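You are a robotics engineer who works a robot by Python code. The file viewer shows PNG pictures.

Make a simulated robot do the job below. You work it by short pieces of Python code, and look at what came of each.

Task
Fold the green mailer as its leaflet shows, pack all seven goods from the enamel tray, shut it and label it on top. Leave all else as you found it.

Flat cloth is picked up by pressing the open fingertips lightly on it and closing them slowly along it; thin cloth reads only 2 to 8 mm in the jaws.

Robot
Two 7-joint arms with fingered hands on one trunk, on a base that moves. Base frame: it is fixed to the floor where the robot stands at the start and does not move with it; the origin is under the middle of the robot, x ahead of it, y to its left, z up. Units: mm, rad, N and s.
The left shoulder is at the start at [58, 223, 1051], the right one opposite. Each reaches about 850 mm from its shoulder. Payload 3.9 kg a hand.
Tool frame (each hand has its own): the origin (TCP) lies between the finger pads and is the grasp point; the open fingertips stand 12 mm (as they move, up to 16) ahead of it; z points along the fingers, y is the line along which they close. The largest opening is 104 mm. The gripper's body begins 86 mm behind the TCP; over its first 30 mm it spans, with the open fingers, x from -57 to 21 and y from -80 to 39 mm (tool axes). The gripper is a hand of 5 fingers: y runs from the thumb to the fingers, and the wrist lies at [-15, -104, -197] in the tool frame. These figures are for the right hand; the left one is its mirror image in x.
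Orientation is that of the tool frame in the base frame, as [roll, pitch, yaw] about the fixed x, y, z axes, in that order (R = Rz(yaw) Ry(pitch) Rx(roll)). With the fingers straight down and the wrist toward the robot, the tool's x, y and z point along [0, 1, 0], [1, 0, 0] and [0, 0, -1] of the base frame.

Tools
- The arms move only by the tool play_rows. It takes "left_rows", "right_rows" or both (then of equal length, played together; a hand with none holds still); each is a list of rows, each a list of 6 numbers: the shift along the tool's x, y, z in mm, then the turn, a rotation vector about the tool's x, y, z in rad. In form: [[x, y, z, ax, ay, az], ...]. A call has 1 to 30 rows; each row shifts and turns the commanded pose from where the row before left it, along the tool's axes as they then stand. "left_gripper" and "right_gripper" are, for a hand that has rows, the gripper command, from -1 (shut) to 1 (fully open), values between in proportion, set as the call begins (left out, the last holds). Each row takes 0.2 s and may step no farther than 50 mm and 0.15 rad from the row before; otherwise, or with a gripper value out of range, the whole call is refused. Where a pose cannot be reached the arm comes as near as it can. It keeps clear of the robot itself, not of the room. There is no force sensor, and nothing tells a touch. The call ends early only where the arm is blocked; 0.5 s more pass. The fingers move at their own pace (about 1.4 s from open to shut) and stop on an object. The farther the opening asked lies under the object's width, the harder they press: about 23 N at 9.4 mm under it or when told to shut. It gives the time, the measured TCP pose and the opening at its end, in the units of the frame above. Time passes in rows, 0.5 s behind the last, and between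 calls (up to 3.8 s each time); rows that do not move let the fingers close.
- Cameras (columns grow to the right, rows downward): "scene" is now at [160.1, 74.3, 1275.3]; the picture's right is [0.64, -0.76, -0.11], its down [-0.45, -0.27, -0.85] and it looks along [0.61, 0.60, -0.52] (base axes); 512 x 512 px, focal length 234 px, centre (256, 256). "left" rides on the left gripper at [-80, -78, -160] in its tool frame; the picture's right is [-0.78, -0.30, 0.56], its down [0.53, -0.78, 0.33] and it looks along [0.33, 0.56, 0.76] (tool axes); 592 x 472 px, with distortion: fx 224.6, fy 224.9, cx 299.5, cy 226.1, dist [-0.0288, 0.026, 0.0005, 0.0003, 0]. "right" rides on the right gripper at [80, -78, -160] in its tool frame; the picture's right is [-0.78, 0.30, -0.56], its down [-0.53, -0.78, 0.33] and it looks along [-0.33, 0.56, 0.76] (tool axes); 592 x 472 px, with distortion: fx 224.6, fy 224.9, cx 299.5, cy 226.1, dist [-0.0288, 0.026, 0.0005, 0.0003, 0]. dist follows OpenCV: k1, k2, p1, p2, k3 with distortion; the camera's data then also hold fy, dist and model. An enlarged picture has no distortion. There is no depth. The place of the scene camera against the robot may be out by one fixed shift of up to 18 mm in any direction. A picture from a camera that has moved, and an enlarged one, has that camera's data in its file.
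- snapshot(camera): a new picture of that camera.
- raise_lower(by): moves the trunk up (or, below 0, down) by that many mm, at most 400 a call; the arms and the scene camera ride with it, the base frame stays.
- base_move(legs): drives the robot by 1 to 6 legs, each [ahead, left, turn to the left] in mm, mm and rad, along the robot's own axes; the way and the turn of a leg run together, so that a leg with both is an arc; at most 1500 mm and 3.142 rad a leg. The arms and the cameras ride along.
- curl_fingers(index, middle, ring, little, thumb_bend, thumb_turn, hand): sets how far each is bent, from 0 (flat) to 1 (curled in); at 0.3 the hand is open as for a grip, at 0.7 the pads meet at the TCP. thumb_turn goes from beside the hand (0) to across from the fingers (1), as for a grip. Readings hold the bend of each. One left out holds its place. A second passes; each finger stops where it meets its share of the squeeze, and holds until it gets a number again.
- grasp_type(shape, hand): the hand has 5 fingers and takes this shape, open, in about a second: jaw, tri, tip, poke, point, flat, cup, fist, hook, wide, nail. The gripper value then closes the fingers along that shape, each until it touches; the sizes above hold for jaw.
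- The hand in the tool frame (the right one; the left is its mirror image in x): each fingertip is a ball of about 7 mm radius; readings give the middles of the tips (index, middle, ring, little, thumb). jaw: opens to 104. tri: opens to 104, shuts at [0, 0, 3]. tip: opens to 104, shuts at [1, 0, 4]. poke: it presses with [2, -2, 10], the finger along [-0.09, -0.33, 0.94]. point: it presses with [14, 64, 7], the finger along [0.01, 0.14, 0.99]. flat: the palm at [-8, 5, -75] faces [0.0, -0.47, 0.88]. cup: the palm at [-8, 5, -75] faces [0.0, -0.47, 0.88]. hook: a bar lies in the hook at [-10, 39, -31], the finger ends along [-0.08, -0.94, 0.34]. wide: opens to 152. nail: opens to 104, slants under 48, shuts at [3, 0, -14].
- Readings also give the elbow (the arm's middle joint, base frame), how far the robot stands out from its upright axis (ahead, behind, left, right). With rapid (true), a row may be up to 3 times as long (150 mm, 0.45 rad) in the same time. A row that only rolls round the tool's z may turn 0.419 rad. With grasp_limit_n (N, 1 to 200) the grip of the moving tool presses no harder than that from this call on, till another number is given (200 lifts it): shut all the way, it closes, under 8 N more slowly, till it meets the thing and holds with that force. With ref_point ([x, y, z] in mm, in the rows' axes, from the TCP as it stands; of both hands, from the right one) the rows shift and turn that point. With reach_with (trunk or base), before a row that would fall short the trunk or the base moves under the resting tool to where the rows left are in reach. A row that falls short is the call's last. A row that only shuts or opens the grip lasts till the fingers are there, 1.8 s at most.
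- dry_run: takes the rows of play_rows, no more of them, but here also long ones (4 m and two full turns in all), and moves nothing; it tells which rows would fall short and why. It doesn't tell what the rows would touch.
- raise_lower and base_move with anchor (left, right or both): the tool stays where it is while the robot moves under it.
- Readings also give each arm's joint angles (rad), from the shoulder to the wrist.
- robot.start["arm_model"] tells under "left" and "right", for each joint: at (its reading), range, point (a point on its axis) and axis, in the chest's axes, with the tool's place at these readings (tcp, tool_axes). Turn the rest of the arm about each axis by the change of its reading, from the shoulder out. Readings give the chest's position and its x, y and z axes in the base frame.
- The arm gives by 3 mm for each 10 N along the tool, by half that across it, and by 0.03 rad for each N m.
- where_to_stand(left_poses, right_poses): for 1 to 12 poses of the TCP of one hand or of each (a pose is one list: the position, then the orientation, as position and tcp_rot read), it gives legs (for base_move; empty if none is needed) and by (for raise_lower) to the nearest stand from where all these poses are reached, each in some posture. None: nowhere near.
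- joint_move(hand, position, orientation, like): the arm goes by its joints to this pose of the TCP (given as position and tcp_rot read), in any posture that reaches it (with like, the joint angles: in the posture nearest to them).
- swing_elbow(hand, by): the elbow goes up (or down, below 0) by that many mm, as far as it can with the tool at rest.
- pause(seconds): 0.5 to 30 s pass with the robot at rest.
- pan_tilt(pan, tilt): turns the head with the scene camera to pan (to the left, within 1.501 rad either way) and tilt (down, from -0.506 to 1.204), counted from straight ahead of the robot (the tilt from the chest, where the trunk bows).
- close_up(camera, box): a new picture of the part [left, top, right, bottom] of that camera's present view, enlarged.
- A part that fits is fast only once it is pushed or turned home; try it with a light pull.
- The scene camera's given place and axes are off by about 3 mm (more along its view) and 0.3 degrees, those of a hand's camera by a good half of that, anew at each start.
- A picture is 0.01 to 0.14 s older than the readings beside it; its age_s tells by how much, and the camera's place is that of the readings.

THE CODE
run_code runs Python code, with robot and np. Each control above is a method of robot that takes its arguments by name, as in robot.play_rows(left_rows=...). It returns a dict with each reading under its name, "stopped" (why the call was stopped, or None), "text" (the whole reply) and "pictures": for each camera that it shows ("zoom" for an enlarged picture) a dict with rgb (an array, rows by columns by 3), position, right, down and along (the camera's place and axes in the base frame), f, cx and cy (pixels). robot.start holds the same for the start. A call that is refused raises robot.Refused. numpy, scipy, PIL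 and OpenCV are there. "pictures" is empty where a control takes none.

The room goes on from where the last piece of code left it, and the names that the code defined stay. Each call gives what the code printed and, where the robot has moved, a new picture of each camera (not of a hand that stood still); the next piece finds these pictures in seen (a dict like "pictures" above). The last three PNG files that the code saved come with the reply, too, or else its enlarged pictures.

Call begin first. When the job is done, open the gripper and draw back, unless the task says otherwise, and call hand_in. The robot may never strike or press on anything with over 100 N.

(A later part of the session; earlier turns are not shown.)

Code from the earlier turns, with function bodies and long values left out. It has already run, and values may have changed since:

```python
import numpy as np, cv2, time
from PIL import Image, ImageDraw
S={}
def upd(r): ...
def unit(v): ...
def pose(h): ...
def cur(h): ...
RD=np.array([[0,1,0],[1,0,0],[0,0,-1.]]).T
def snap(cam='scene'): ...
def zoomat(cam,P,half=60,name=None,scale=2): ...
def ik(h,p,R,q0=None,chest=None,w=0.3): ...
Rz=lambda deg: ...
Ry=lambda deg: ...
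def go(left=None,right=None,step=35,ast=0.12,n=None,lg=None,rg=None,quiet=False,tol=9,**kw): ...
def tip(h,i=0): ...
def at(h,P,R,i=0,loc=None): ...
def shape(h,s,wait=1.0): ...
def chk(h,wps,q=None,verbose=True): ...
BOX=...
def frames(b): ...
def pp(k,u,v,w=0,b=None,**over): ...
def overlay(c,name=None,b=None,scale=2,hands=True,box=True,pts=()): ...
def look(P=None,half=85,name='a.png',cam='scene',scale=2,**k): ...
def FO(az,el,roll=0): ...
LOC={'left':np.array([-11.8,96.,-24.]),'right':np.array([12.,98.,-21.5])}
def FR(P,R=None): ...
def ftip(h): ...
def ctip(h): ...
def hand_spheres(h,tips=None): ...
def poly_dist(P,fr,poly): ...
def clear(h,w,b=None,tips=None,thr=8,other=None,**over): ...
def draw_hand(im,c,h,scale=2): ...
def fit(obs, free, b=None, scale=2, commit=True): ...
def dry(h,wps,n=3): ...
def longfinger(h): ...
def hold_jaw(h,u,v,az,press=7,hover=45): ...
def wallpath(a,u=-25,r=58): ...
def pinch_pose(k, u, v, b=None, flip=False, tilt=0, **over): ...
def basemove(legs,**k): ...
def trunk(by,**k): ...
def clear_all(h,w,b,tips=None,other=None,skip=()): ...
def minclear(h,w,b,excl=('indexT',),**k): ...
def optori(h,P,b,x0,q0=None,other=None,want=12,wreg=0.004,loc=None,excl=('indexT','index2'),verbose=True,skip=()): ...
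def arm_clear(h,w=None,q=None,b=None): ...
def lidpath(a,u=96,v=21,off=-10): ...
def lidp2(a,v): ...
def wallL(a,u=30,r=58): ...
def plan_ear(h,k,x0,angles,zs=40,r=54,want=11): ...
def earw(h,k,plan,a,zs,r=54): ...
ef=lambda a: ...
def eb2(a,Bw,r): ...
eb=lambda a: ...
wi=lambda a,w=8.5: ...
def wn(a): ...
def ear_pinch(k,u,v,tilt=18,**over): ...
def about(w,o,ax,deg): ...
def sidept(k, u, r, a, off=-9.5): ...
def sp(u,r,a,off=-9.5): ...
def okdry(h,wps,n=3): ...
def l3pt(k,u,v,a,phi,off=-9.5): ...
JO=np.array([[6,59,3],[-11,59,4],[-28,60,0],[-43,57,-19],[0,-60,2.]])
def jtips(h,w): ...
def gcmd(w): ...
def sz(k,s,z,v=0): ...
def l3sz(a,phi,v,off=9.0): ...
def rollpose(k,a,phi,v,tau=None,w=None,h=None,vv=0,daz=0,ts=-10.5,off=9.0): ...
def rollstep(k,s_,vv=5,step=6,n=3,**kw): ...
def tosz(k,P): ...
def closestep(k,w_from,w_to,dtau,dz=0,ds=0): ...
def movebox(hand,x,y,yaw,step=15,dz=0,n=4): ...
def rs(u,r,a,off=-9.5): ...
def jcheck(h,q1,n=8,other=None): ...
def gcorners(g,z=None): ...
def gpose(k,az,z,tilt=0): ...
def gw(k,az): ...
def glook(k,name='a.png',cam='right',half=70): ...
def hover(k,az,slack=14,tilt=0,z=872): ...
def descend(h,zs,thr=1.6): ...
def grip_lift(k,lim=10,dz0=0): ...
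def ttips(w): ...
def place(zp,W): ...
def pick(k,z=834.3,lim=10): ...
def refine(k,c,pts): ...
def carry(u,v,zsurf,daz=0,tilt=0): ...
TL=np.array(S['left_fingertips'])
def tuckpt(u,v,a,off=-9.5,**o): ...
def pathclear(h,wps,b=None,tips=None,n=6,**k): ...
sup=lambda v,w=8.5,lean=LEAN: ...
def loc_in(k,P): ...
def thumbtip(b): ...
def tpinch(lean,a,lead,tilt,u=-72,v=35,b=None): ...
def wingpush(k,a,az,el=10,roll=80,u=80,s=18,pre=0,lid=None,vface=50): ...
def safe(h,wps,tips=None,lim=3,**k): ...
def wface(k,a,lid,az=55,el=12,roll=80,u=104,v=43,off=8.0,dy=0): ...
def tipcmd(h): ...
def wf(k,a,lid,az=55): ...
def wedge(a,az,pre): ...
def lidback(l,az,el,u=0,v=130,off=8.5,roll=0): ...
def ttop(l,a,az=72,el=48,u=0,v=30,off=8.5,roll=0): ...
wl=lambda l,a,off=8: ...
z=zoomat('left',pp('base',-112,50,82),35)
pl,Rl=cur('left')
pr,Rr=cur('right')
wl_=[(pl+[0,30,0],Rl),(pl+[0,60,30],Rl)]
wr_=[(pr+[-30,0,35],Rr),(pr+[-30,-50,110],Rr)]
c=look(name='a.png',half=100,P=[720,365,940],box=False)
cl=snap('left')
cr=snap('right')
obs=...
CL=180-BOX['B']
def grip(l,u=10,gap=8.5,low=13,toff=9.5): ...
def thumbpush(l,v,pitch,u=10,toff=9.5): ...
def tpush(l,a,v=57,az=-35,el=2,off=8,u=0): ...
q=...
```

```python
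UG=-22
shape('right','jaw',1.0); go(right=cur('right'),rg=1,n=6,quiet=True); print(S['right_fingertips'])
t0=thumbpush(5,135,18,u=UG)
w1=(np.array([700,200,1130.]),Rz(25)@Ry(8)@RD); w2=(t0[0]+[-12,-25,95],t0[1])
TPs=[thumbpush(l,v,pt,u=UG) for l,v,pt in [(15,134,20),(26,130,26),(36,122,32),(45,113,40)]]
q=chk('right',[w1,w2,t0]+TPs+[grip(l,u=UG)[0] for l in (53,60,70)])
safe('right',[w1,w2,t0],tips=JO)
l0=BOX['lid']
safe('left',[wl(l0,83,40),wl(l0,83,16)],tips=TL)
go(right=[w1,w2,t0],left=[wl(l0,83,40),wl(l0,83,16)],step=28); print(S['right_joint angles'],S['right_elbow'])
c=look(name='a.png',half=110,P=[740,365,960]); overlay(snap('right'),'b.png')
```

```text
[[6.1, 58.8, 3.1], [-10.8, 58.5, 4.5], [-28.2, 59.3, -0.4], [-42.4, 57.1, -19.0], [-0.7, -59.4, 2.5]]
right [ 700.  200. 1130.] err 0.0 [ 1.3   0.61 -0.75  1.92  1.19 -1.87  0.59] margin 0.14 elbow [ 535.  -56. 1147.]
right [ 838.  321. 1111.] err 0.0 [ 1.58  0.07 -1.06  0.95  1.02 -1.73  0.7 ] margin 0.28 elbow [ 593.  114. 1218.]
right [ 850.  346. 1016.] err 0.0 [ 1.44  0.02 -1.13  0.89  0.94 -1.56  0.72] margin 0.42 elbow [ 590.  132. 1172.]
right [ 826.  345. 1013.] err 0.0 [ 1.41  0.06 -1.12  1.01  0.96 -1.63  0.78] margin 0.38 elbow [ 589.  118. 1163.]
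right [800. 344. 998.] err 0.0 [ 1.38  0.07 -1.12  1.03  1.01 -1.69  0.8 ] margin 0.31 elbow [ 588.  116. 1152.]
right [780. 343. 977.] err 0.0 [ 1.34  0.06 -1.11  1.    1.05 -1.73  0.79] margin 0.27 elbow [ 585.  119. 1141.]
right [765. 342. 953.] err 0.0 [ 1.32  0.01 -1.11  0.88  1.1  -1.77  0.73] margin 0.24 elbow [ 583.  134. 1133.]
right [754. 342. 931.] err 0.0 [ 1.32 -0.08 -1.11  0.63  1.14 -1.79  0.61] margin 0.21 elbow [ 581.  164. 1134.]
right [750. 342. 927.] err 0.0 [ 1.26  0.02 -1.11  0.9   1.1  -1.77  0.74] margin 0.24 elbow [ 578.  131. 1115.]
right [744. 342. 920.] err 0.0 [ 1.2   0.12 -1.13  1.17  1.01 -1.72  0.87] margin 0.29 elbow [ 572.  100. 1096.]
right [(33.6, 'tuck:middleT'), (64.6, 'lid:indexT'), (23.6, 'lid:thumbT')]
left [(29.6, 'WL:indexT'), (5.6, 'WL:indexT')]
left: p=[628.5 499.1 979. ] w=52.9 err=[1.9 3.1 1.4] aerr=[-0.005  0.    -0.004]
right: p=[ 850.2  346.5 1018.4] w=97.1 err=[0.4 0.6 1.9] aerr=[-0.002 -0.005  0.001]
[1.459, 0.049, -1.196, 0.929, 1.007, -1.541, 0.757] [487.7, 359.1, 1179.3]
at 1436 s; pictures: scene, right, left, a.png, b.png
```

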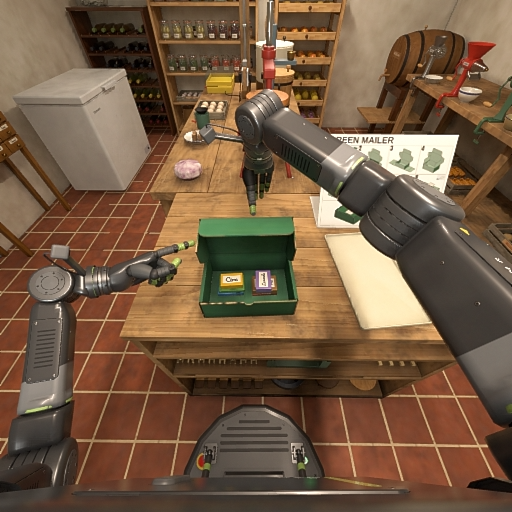

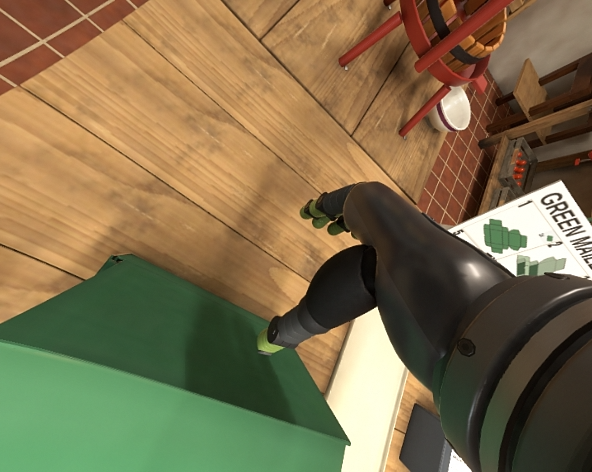

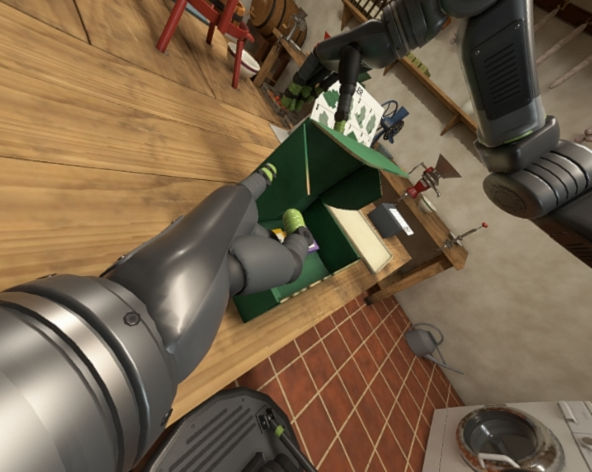

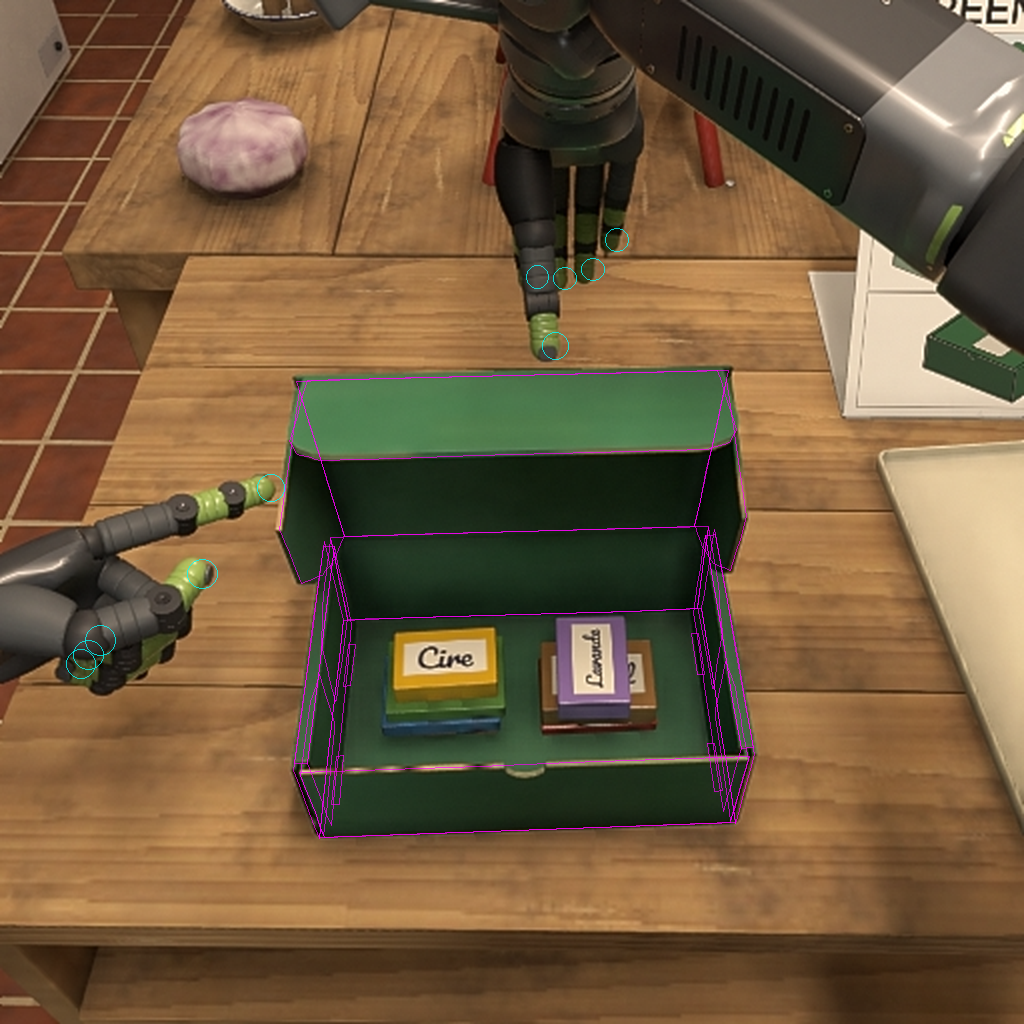

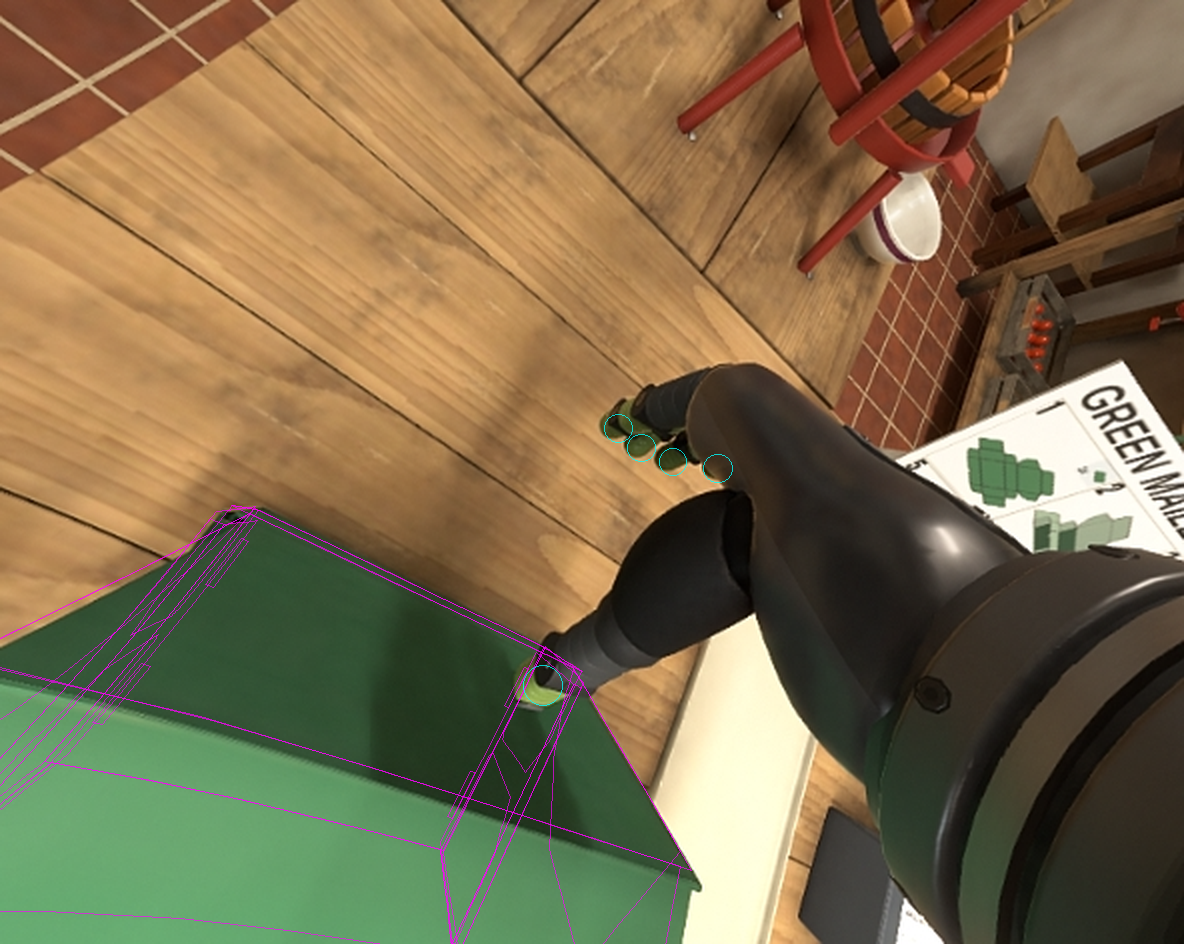

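```python
LL_=[wl(l,a) for l,a in [(15,87),(26,89),(36,89),(45,88)]]
okdry('right',TPs); okdry('left',LL_)
go(left=LL_,right=TPs,step=9,ast=0.06)
BOX.update(lid=45,WL=87,WR=87)
p,R=cur('left'); go(left=(p+[0,25,0],R),step=15)
c=look(name='a.png',half=110,P=[740,365,940]); cl=snap('left'); cr=snap('right'); overlay(cl,'b.png'); overlay(cr,'c.png')
```

```text
left: p=[587.2 485.4 935.6] w=52.9 err=[ 0.6  2.5 -0.4] aerr=[-0.005  0.    -0.004]
right: p=[764.6 341.7 952.5] w=94.3 err=[-0.3 -0.6 -0.7] aerr=[-0.002  0.003  0.002]
left: p=[588.3 509.2 937. ] w=52.9 err=[1.8 1.3 1. ] aerr=[-0.005  0.    -0.004]
at 1444 s; pictures: scene, right, left, a.png, b.png, c.png
```

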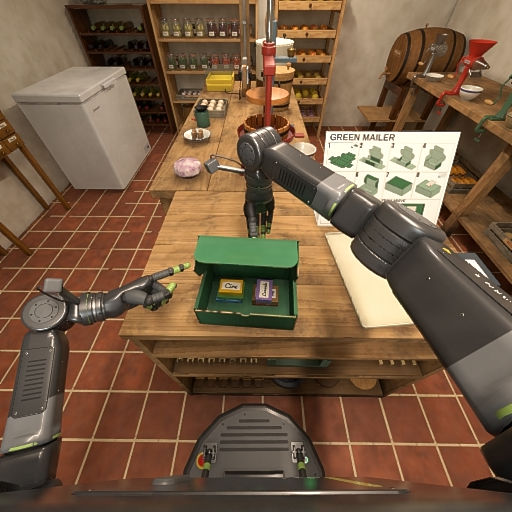

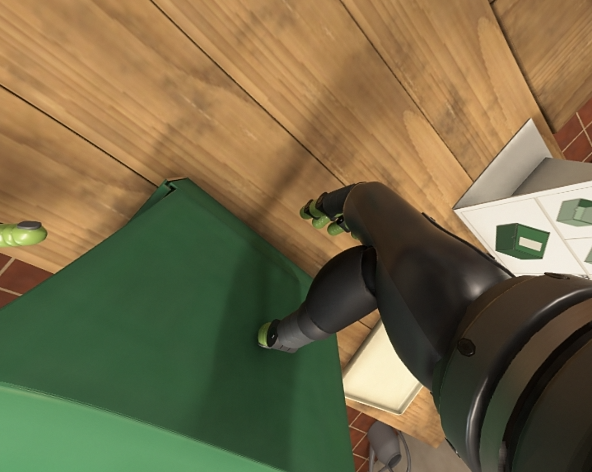

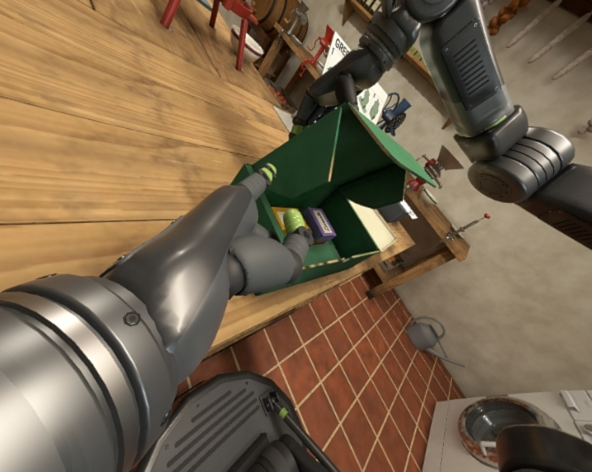

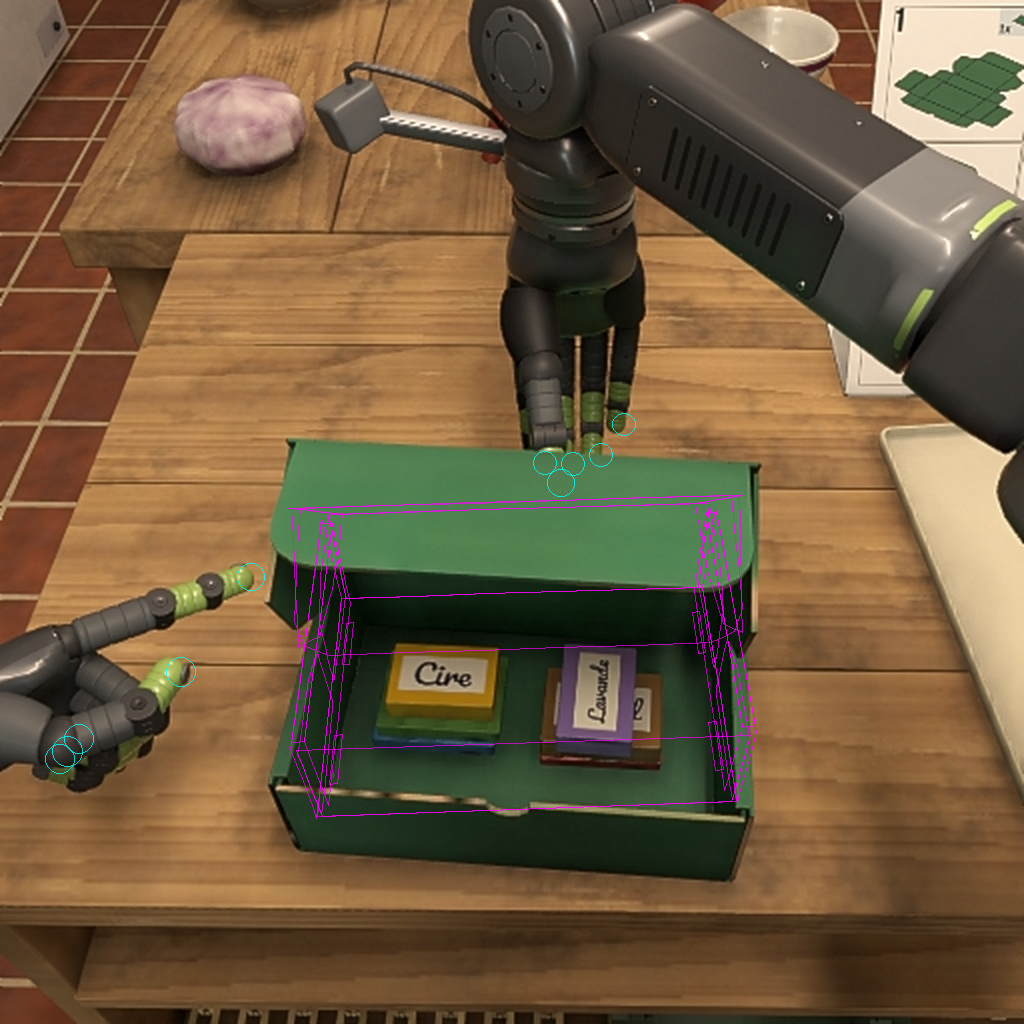

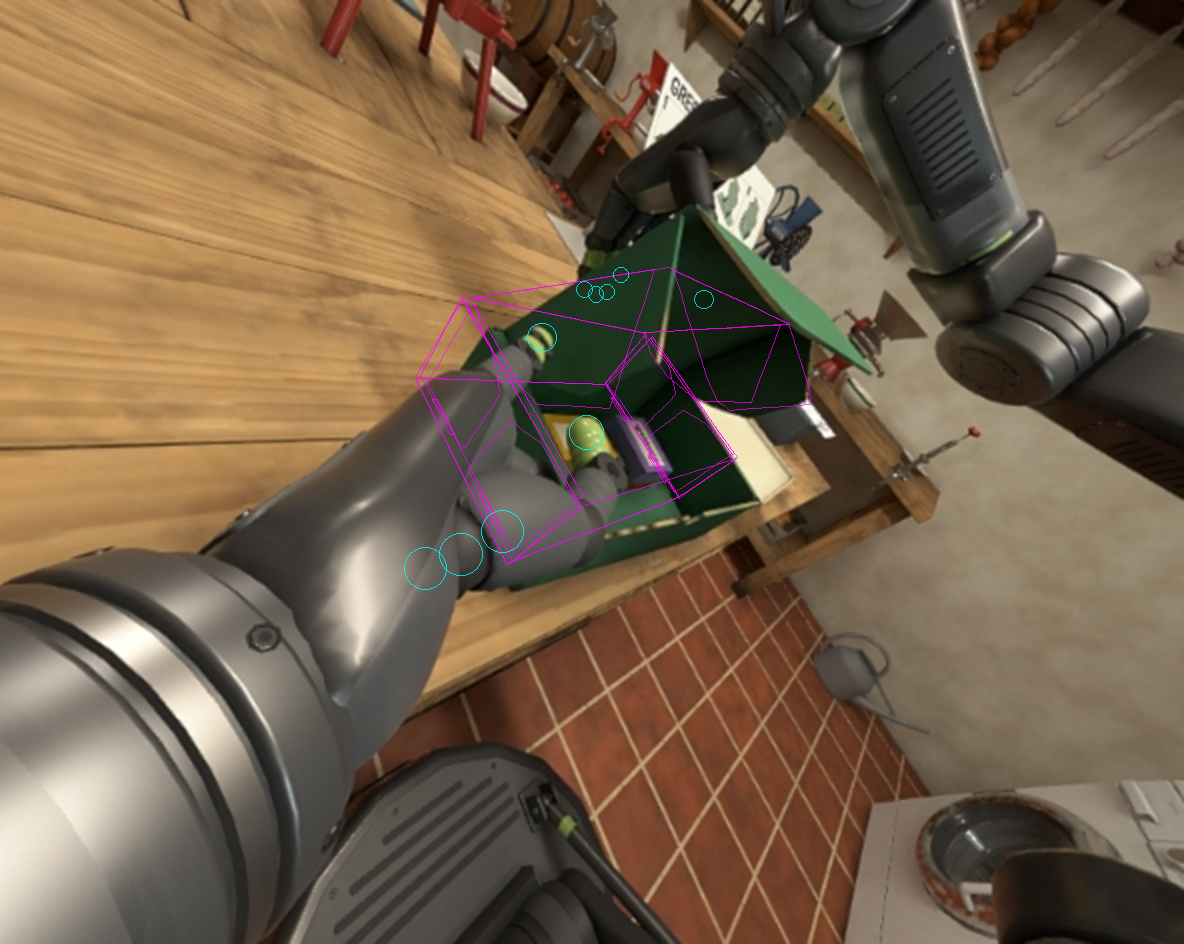

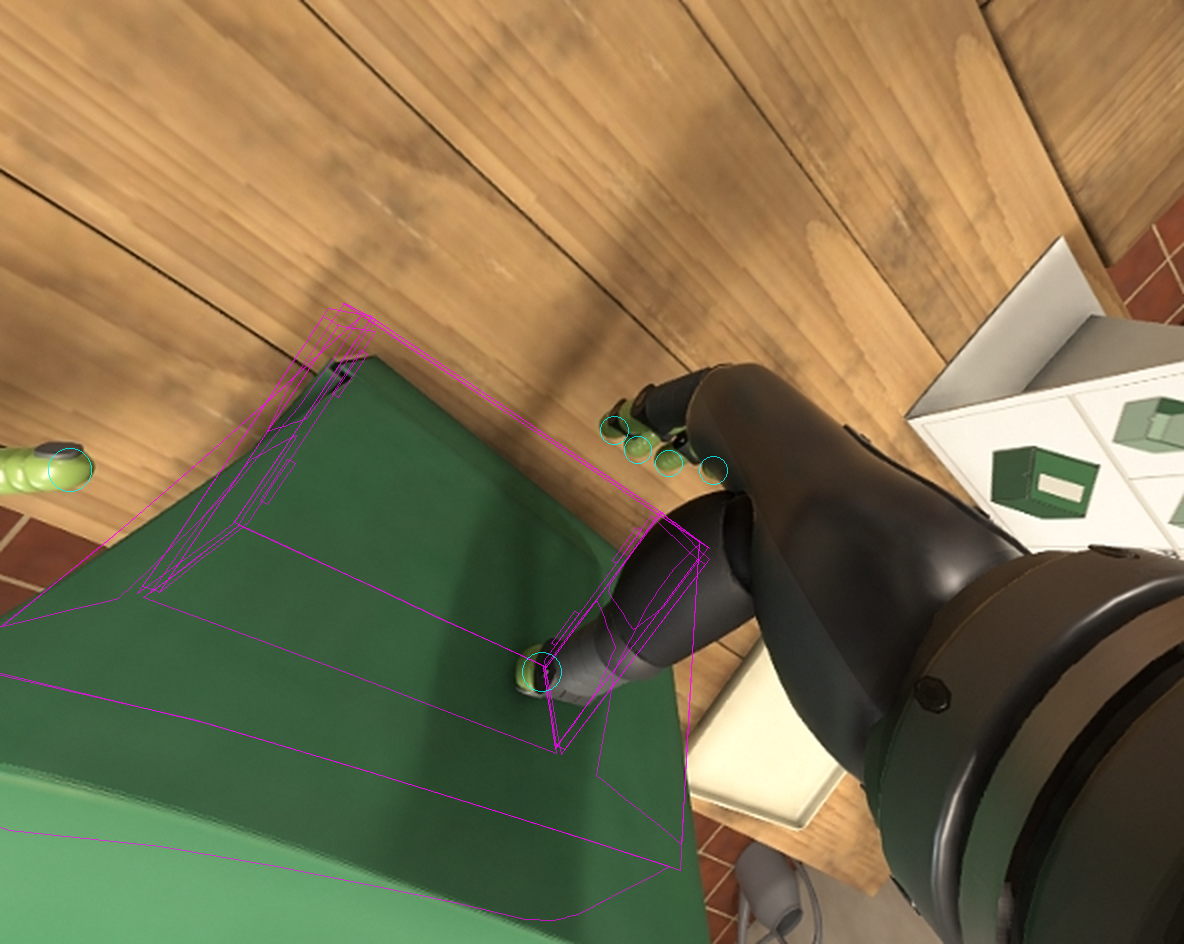

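```python
upd(robot.pause(seconds=0.5))
c=look(name='a.png',half=110,P=[740,365,940],box=False); cl=snap('left')
obs=[(c,(269,602),'WL',119,68.5),(c,(294,628),'WL',65,68.5),(c,(756,636),'WR',119,68.5),(c,(287,440),'lid',107.5,148.5),(c,(761,465),'lid',-107.5,148.5),(c,(278,552),'tuck',97,67),(c,(743,577),'tuck',-97,67),
(c,(299,849),'base',116.2,-77.2),(c,(731,880),'base',-116.2,-77.2),(c,(277,787),'F',116.2,78.5),(c,(745,819),'F',-116.2,78.5),(cl,(660,361),'WL',119,68.5),(cl,(868,368),'tuck',-97,67)]
fit(obs,['x','y','yaw','lid','tuck','WL','WR'])
overlay(c,'a.png')
print('thumb in lid',loc_in('lid',tip('right',4)),'corners',pp('base',119,-77).round(),pp('base',-119,-77).round())
def fstop(b,u=-30,v=62,off=8,az=-38,el=8): return at('left',pp('F',u,v,-off,b=b),FO(az,el,0),loc=LOC['left'])
f0=fstop(BOX,off=25); p,R=cur('left')
w1=(p+[-45,0,-10],R); w2=(f0[0]+[-10,90,15],FO(-48,10,-30))
pathclear('left',[w1,w2,f0],tips=TL,other=pose('right')); q=chk('left',[w1,w2,f0,fstop(dict(BOX,x=688))]); print(dry('left',[w1,w2,f0,fstop(dict(BOX,x=688))]))
print(minclear('left',fstop(dict(BOX,x=688)),dict(BOX,x=688,lid=58),tips=TL,excl=('indexT','index2')))
```

```text
{'x': 665.45, 'y': 360.57, 'yaw': -3.88, 'lid': 26.5, 'tuck': 67.43, 'WL': 83.17, 'WR': 86.21} res mm [0.8 2.3 3.4 2.3 2.2 1.3 2.1 3.6 2.2 1.4 0.7 3.5 1.8]
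thumb in lid [-15.   91.8  -9.5] corners [597. 485. 822.] [581. 247. 822.]
left [(15.7, 'WL:indexT'), (0.1, 'F:indexT'), (13.8, 'F:indexT')]
left [542. 508. 926.] err 0.0 [-0.22  0.28  0.34  2.02  1.64 -1.48  0.21] margin 0.50 elbow [212. 663. 900.]
left [502. 480. 828.] err 0.0 [-0.52  0.15  0.25  2.17  1.36 -1.17 -0.73] margin 0.34 elbow [117. 618. 922.]
left [512. 390. 813.] err 0.0 [-0.7  -0.12 -0.11  2.27  0.84 -0.74 -1.14] margin 0.24 elbow [ 68. 523. 951.]
left [552. 389. 813.] err 0.0 [-0.56 -0.16 -0.08  2.21  0.78 -0.81 -1.07] margin 0.24 elbow [107. 513. 927.]
every row is in reach
[(27.7, 'table:thumb2'), (33.1, 'F:index1'), (52.1, 'tuck:palm')]
at 1450 s; pictures: scene, a.png
```

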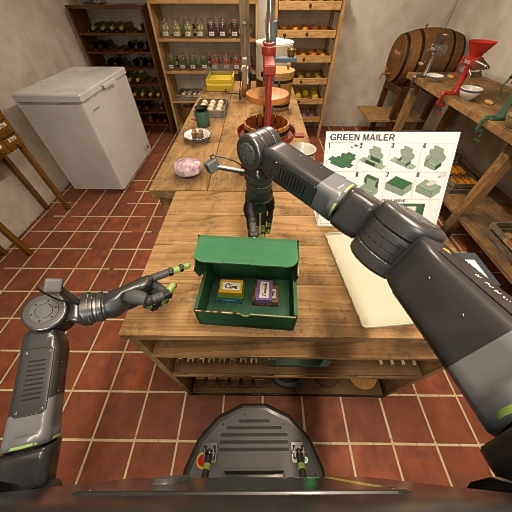

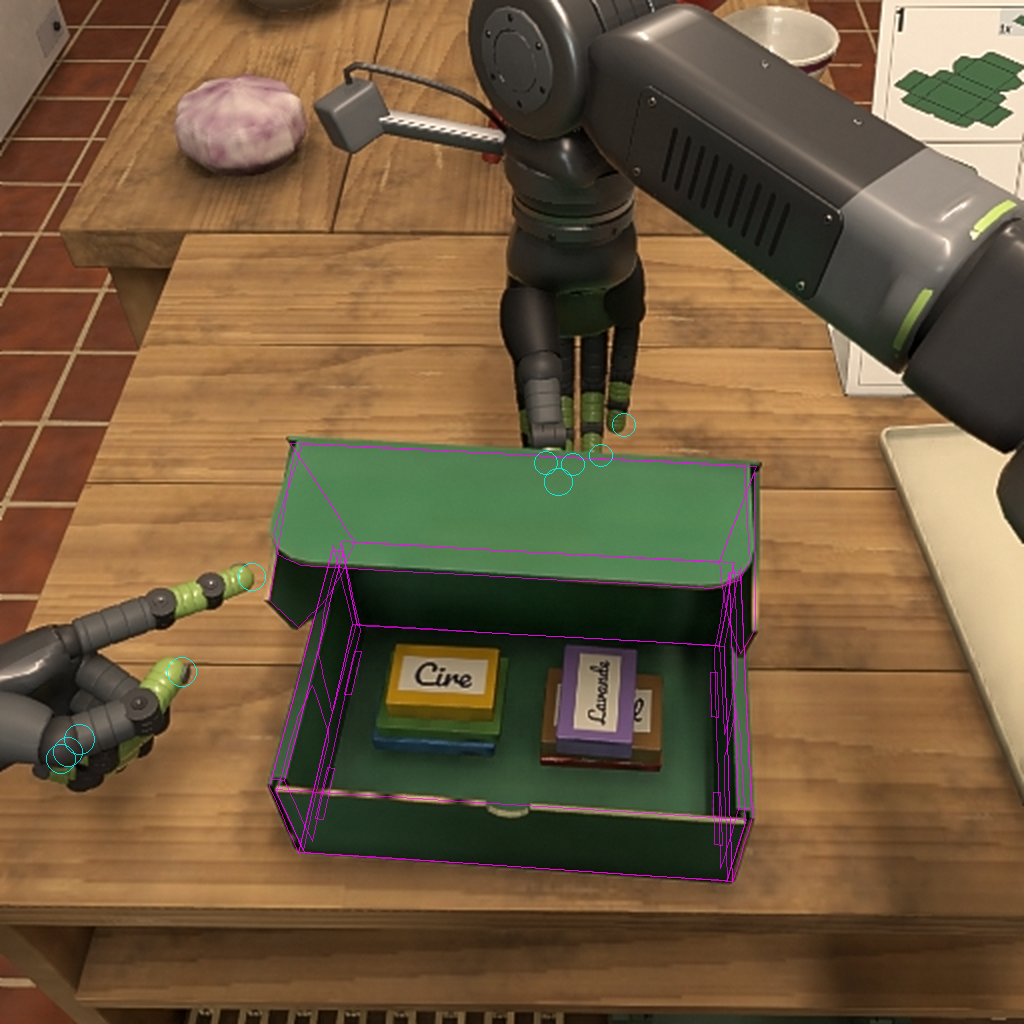

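```python
z=zoomat('left',pp('base',112,55,82),40); overlay(z,'a.png',box=False,hands=False)
z=zoomat('left',pp('base',-112,50,82),30); overlay(z,'b.png',box=False,hands=False)
z=zoomat('right',pp('base',110,62,82),40); im=overlay(z,None,box=False,hands=False); Image.fromarray(np.clip((np.array(im)/255.)**0.6*255,0,255).astype(np.uint8)).save('c.png')
```

```text
at 1454 s; pictures: a.png, b.png, c.png
```

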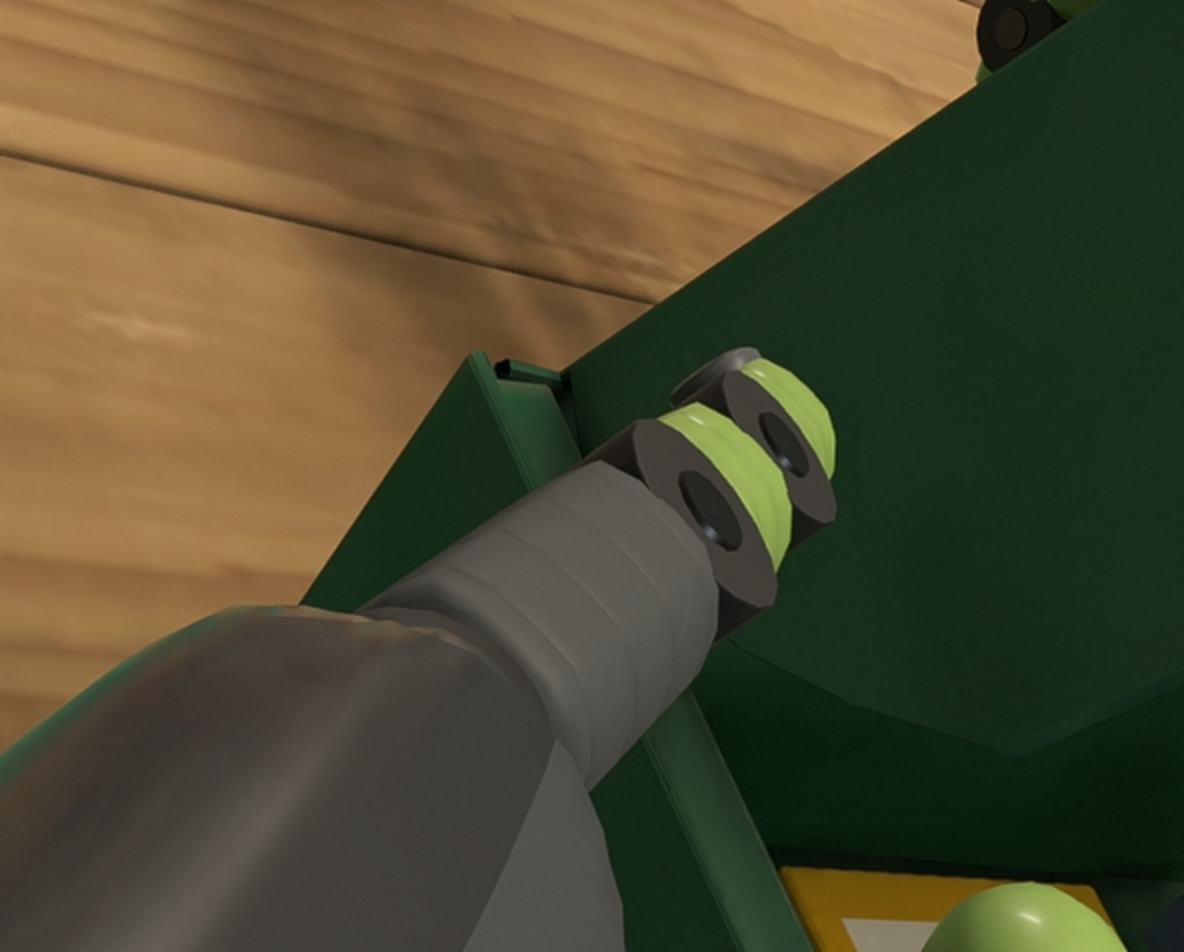

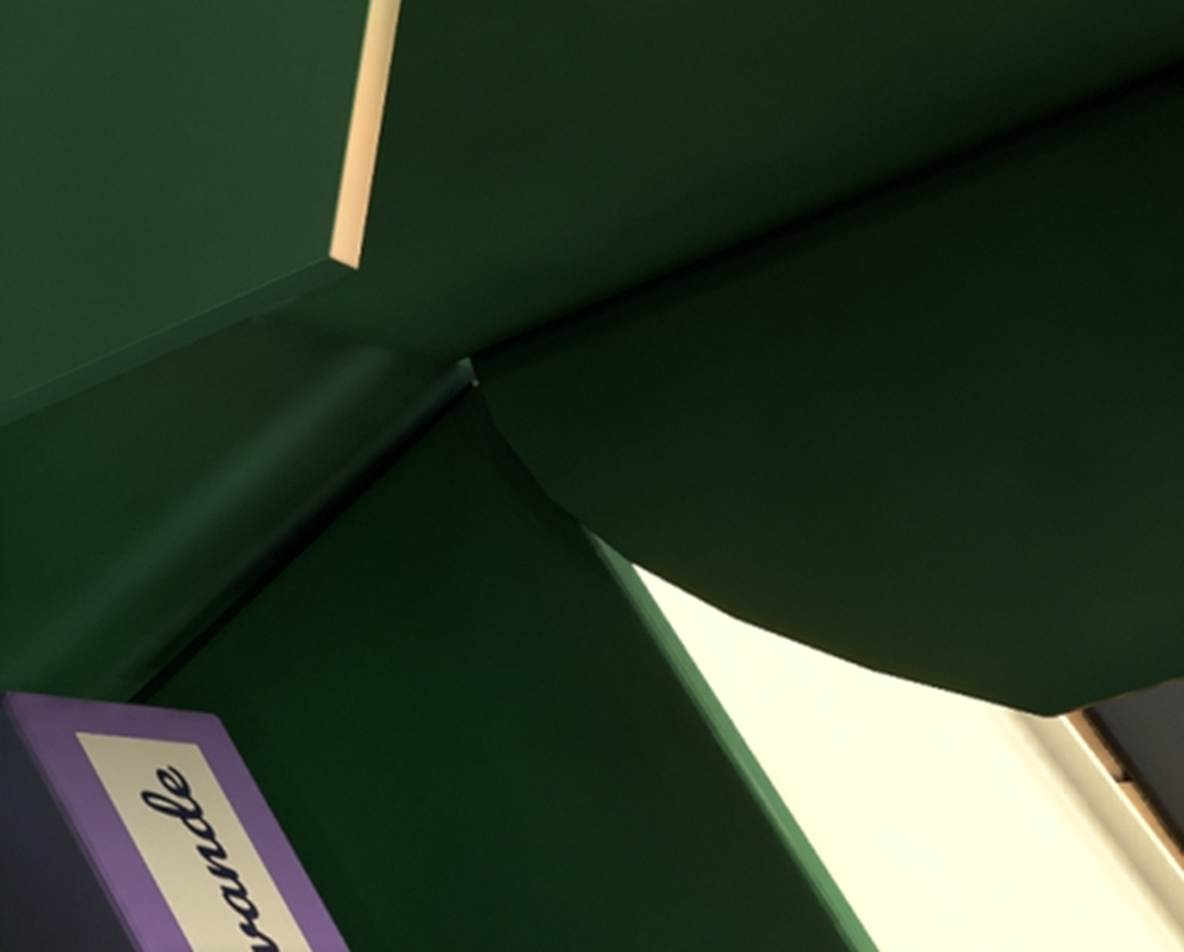

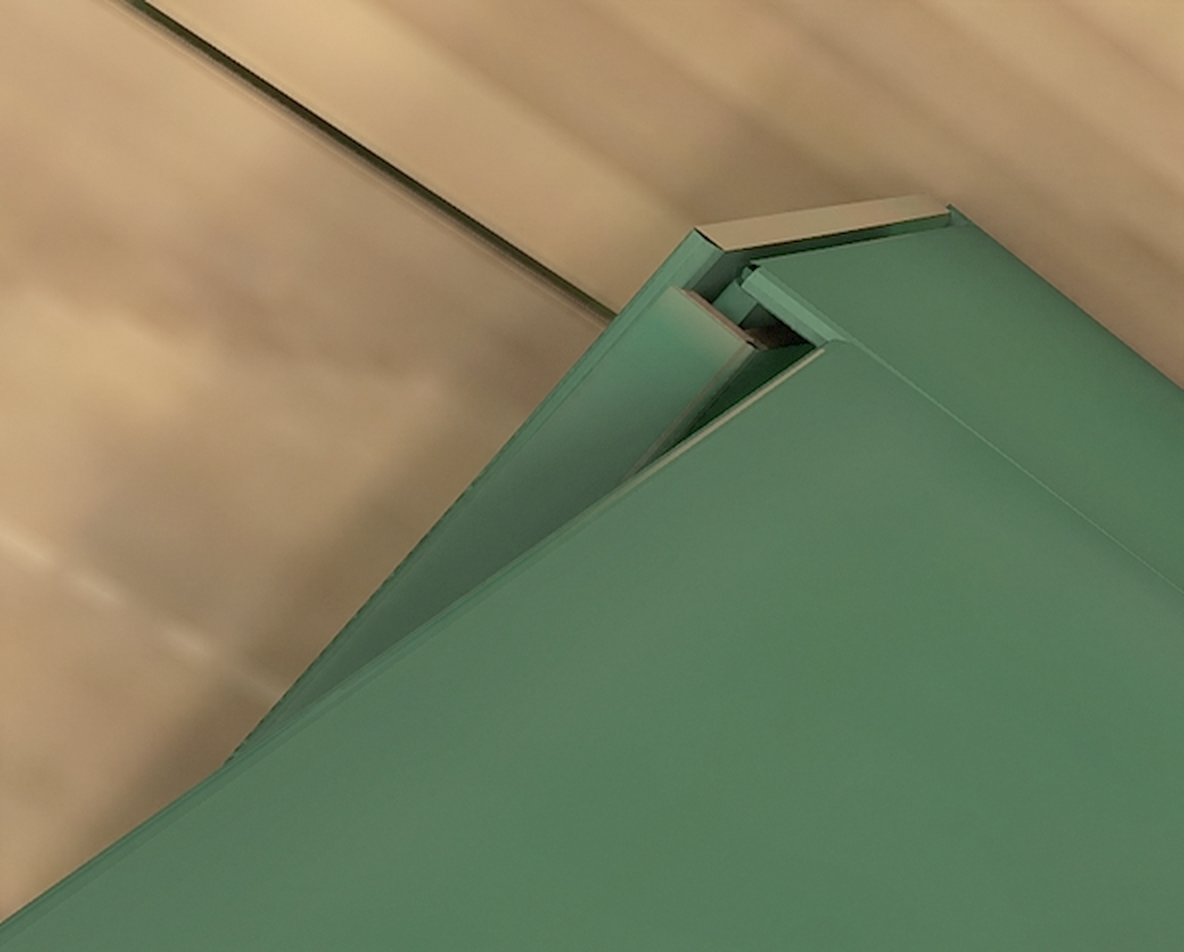

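```python
def fstop(b,u=-24,v=60,off=8,az=-44,el=14): return at('left',pp('F',u,v,-off,b=b),FO(az,el,0),loc=LOC['left'])
f0=fstop(BOX,off=24); p,R=cur('left')
w1=(p+[-62,10,-10],R); w2=(f0[0]+[-22,90,15],FO(-50,14,-30))
safe('left',[w1,w2,f0],tips=TL,other=pose('right'))
go(left=[w1,w2,f0],step=28); print(S['left_joint angles'],S['left_elbow'])
go(left=fstop(dict(BOX,x=BOX['x']+14),off=6),step=6)
BOX.update(x=BOX['x']+14,lid=34)
c=look(name='a.png',half=110,P=[740,365,940]); cl=snap('left'); overlay(cl,'b.png'); print(S['right_fingertips'][4],S['left_fingertips'][0])
```

```text
left [(18.9, 'WL:indexT'), (6.4, 'F:indexT'), (17.0, 'F:indexT')]
left: p=[515.1 407.5 819.6] w=52.9 err=[0.7 2.1 0.9] aerr=[-0.003  0.002  0.001]
[-0.559, 0.209, -0.22, 2.332, 0.646, -0.782, -0.674] [-163.9, 619.5, 927.6]
left: p=[544.5 404.6 821.1] w=53.9 err=[-1.9  0.5  1.9] aerr=[ 0.003 -0.005 -0.014]
[0.9, -52.0, 2.4] [-12.1, 99.8, -28.4]
at 1463 s; pictures: scene, left, a.png, b.png
```

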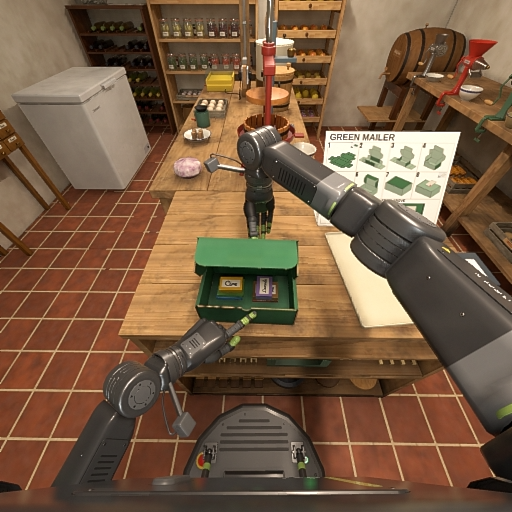

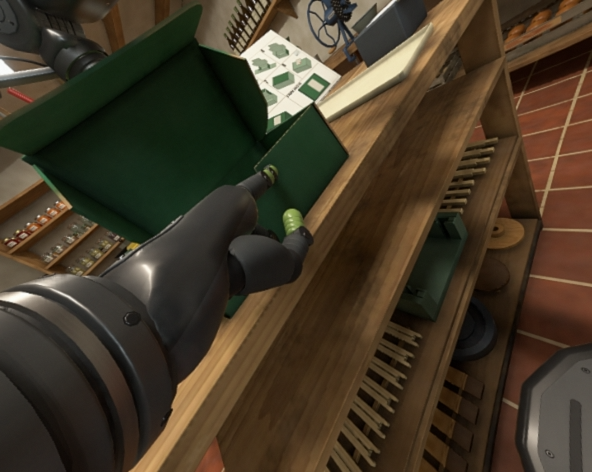

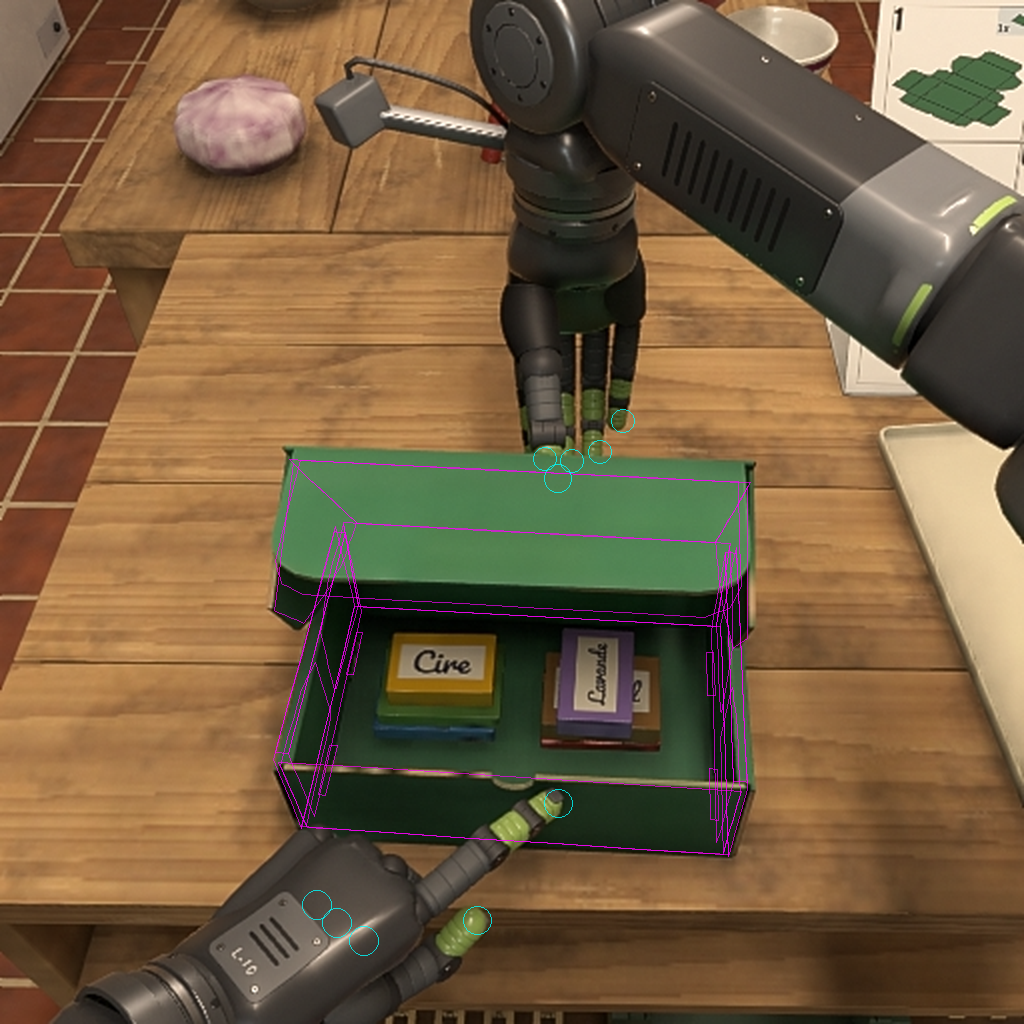

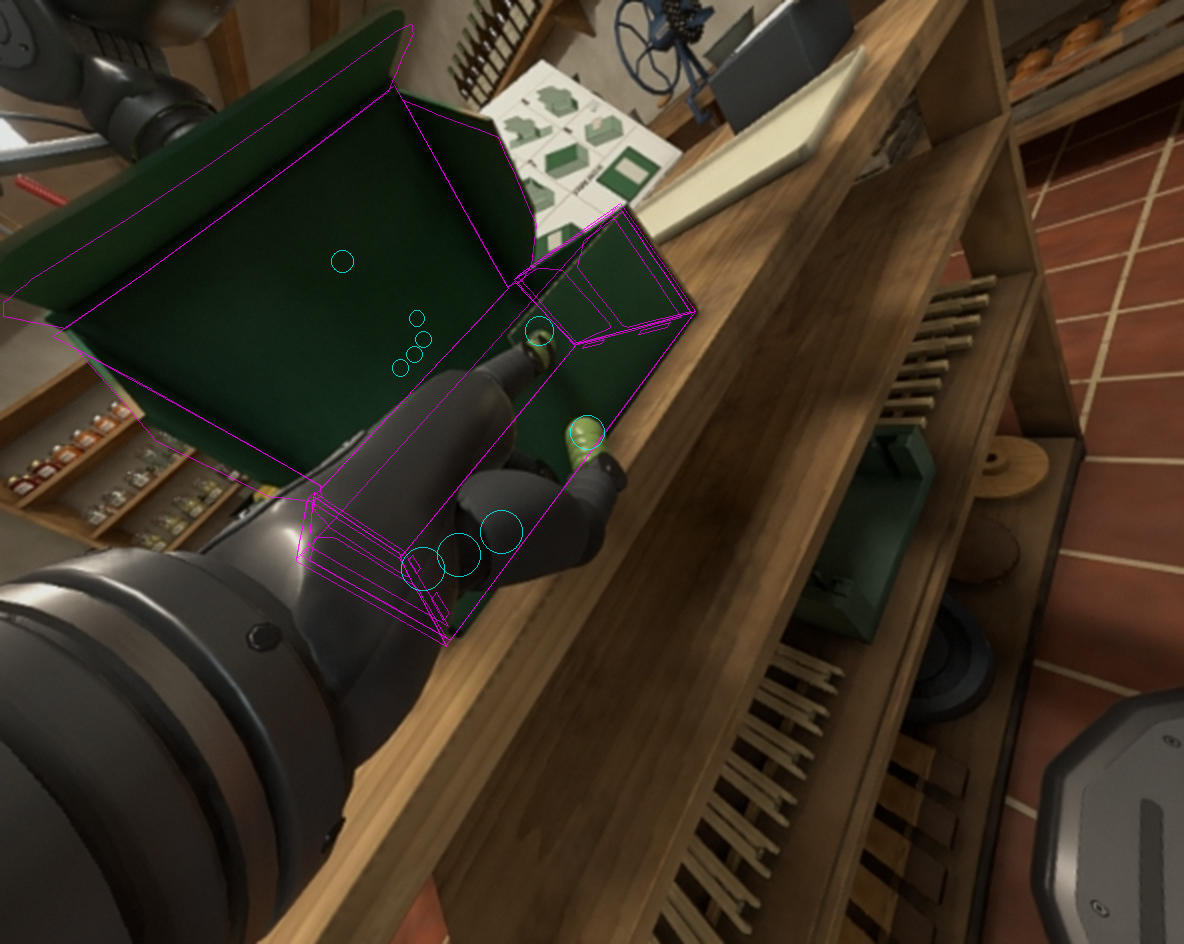

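```python
obs=[(c,(272,610),'WL',119,68.5),(c,(300,627),'WL',65,68.5),(c,(752,629),'WR',119,68.5),(c,(283,448),'lid',107.5,148.5),(c,(756,463),'lid',-107.5,148.5),(c,(280,568),'tuck',97,67),(c,(742,584),'tuck',-97,67),
(c,(731,854),'base',-116.2,-77.2),(c,(279,767),'F',116.2,78.5),(c,(747,787),'F',-116.2,78.5),(cl,(403,12),'tuck',-97,67),(cl,(492,120),'WR',119,68.5)]
fit(obs,['x','y','yaw','lid','tuck','WL','WR'])
print('thumb in lid',loc_in('lid',tip('right',4)))
dx=688-BOX['x']; BOX['x']=688
TPs=[thumbpush(l,v,pt,u=UG,toff=3) for l,v,pt in [(38,112,40),(48,110,42)]]
fl=(cur('left')[0]+[dx,0,0],cur('left')[1])
okdry('right',TPs)
go(left=[fl,fl],right=TPs,step=6)
BOX.update(lid=48)
c=look(name='a.png',half=110,P=[740,365,940]); cl=snap('left'); overlay(cl,'b.png'); cr=snap('right'); overlay(cr,'c.png'); print(S['right_fingertips'][4],S['left_fingertips'][0])
```

```text
{'x': 676.31, 'y': 359.71, 'yaw': -2.47, 'lid': 30.86, 'tuck': 66.89, 'WL': 82.33, 'WR': 84.75} res mm [2.  1.4 3.1 3.6 2.5 1.7 2.2 1.6 3.4 2.4 2.2 3.8]
thumb in lid [-16.6  93.9  -8.1]
left: p=[559.4 406.5 820.5] w=50.0 err=[1.4 2.4 1.3] aerr=[-0.002 -0.003 -0.002]
right: p=[743.4 334.5 941.2] w=90.2 err=[ 0.5 -0.9 -0.2] aerr=[-0.001  0.002 -0.002]
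[0.2, -55.0, 0.4] [-12.2, 95.5, -23.4]
at 1470 s; pictures: scene, right, left, a.png, b.png, c.png
```

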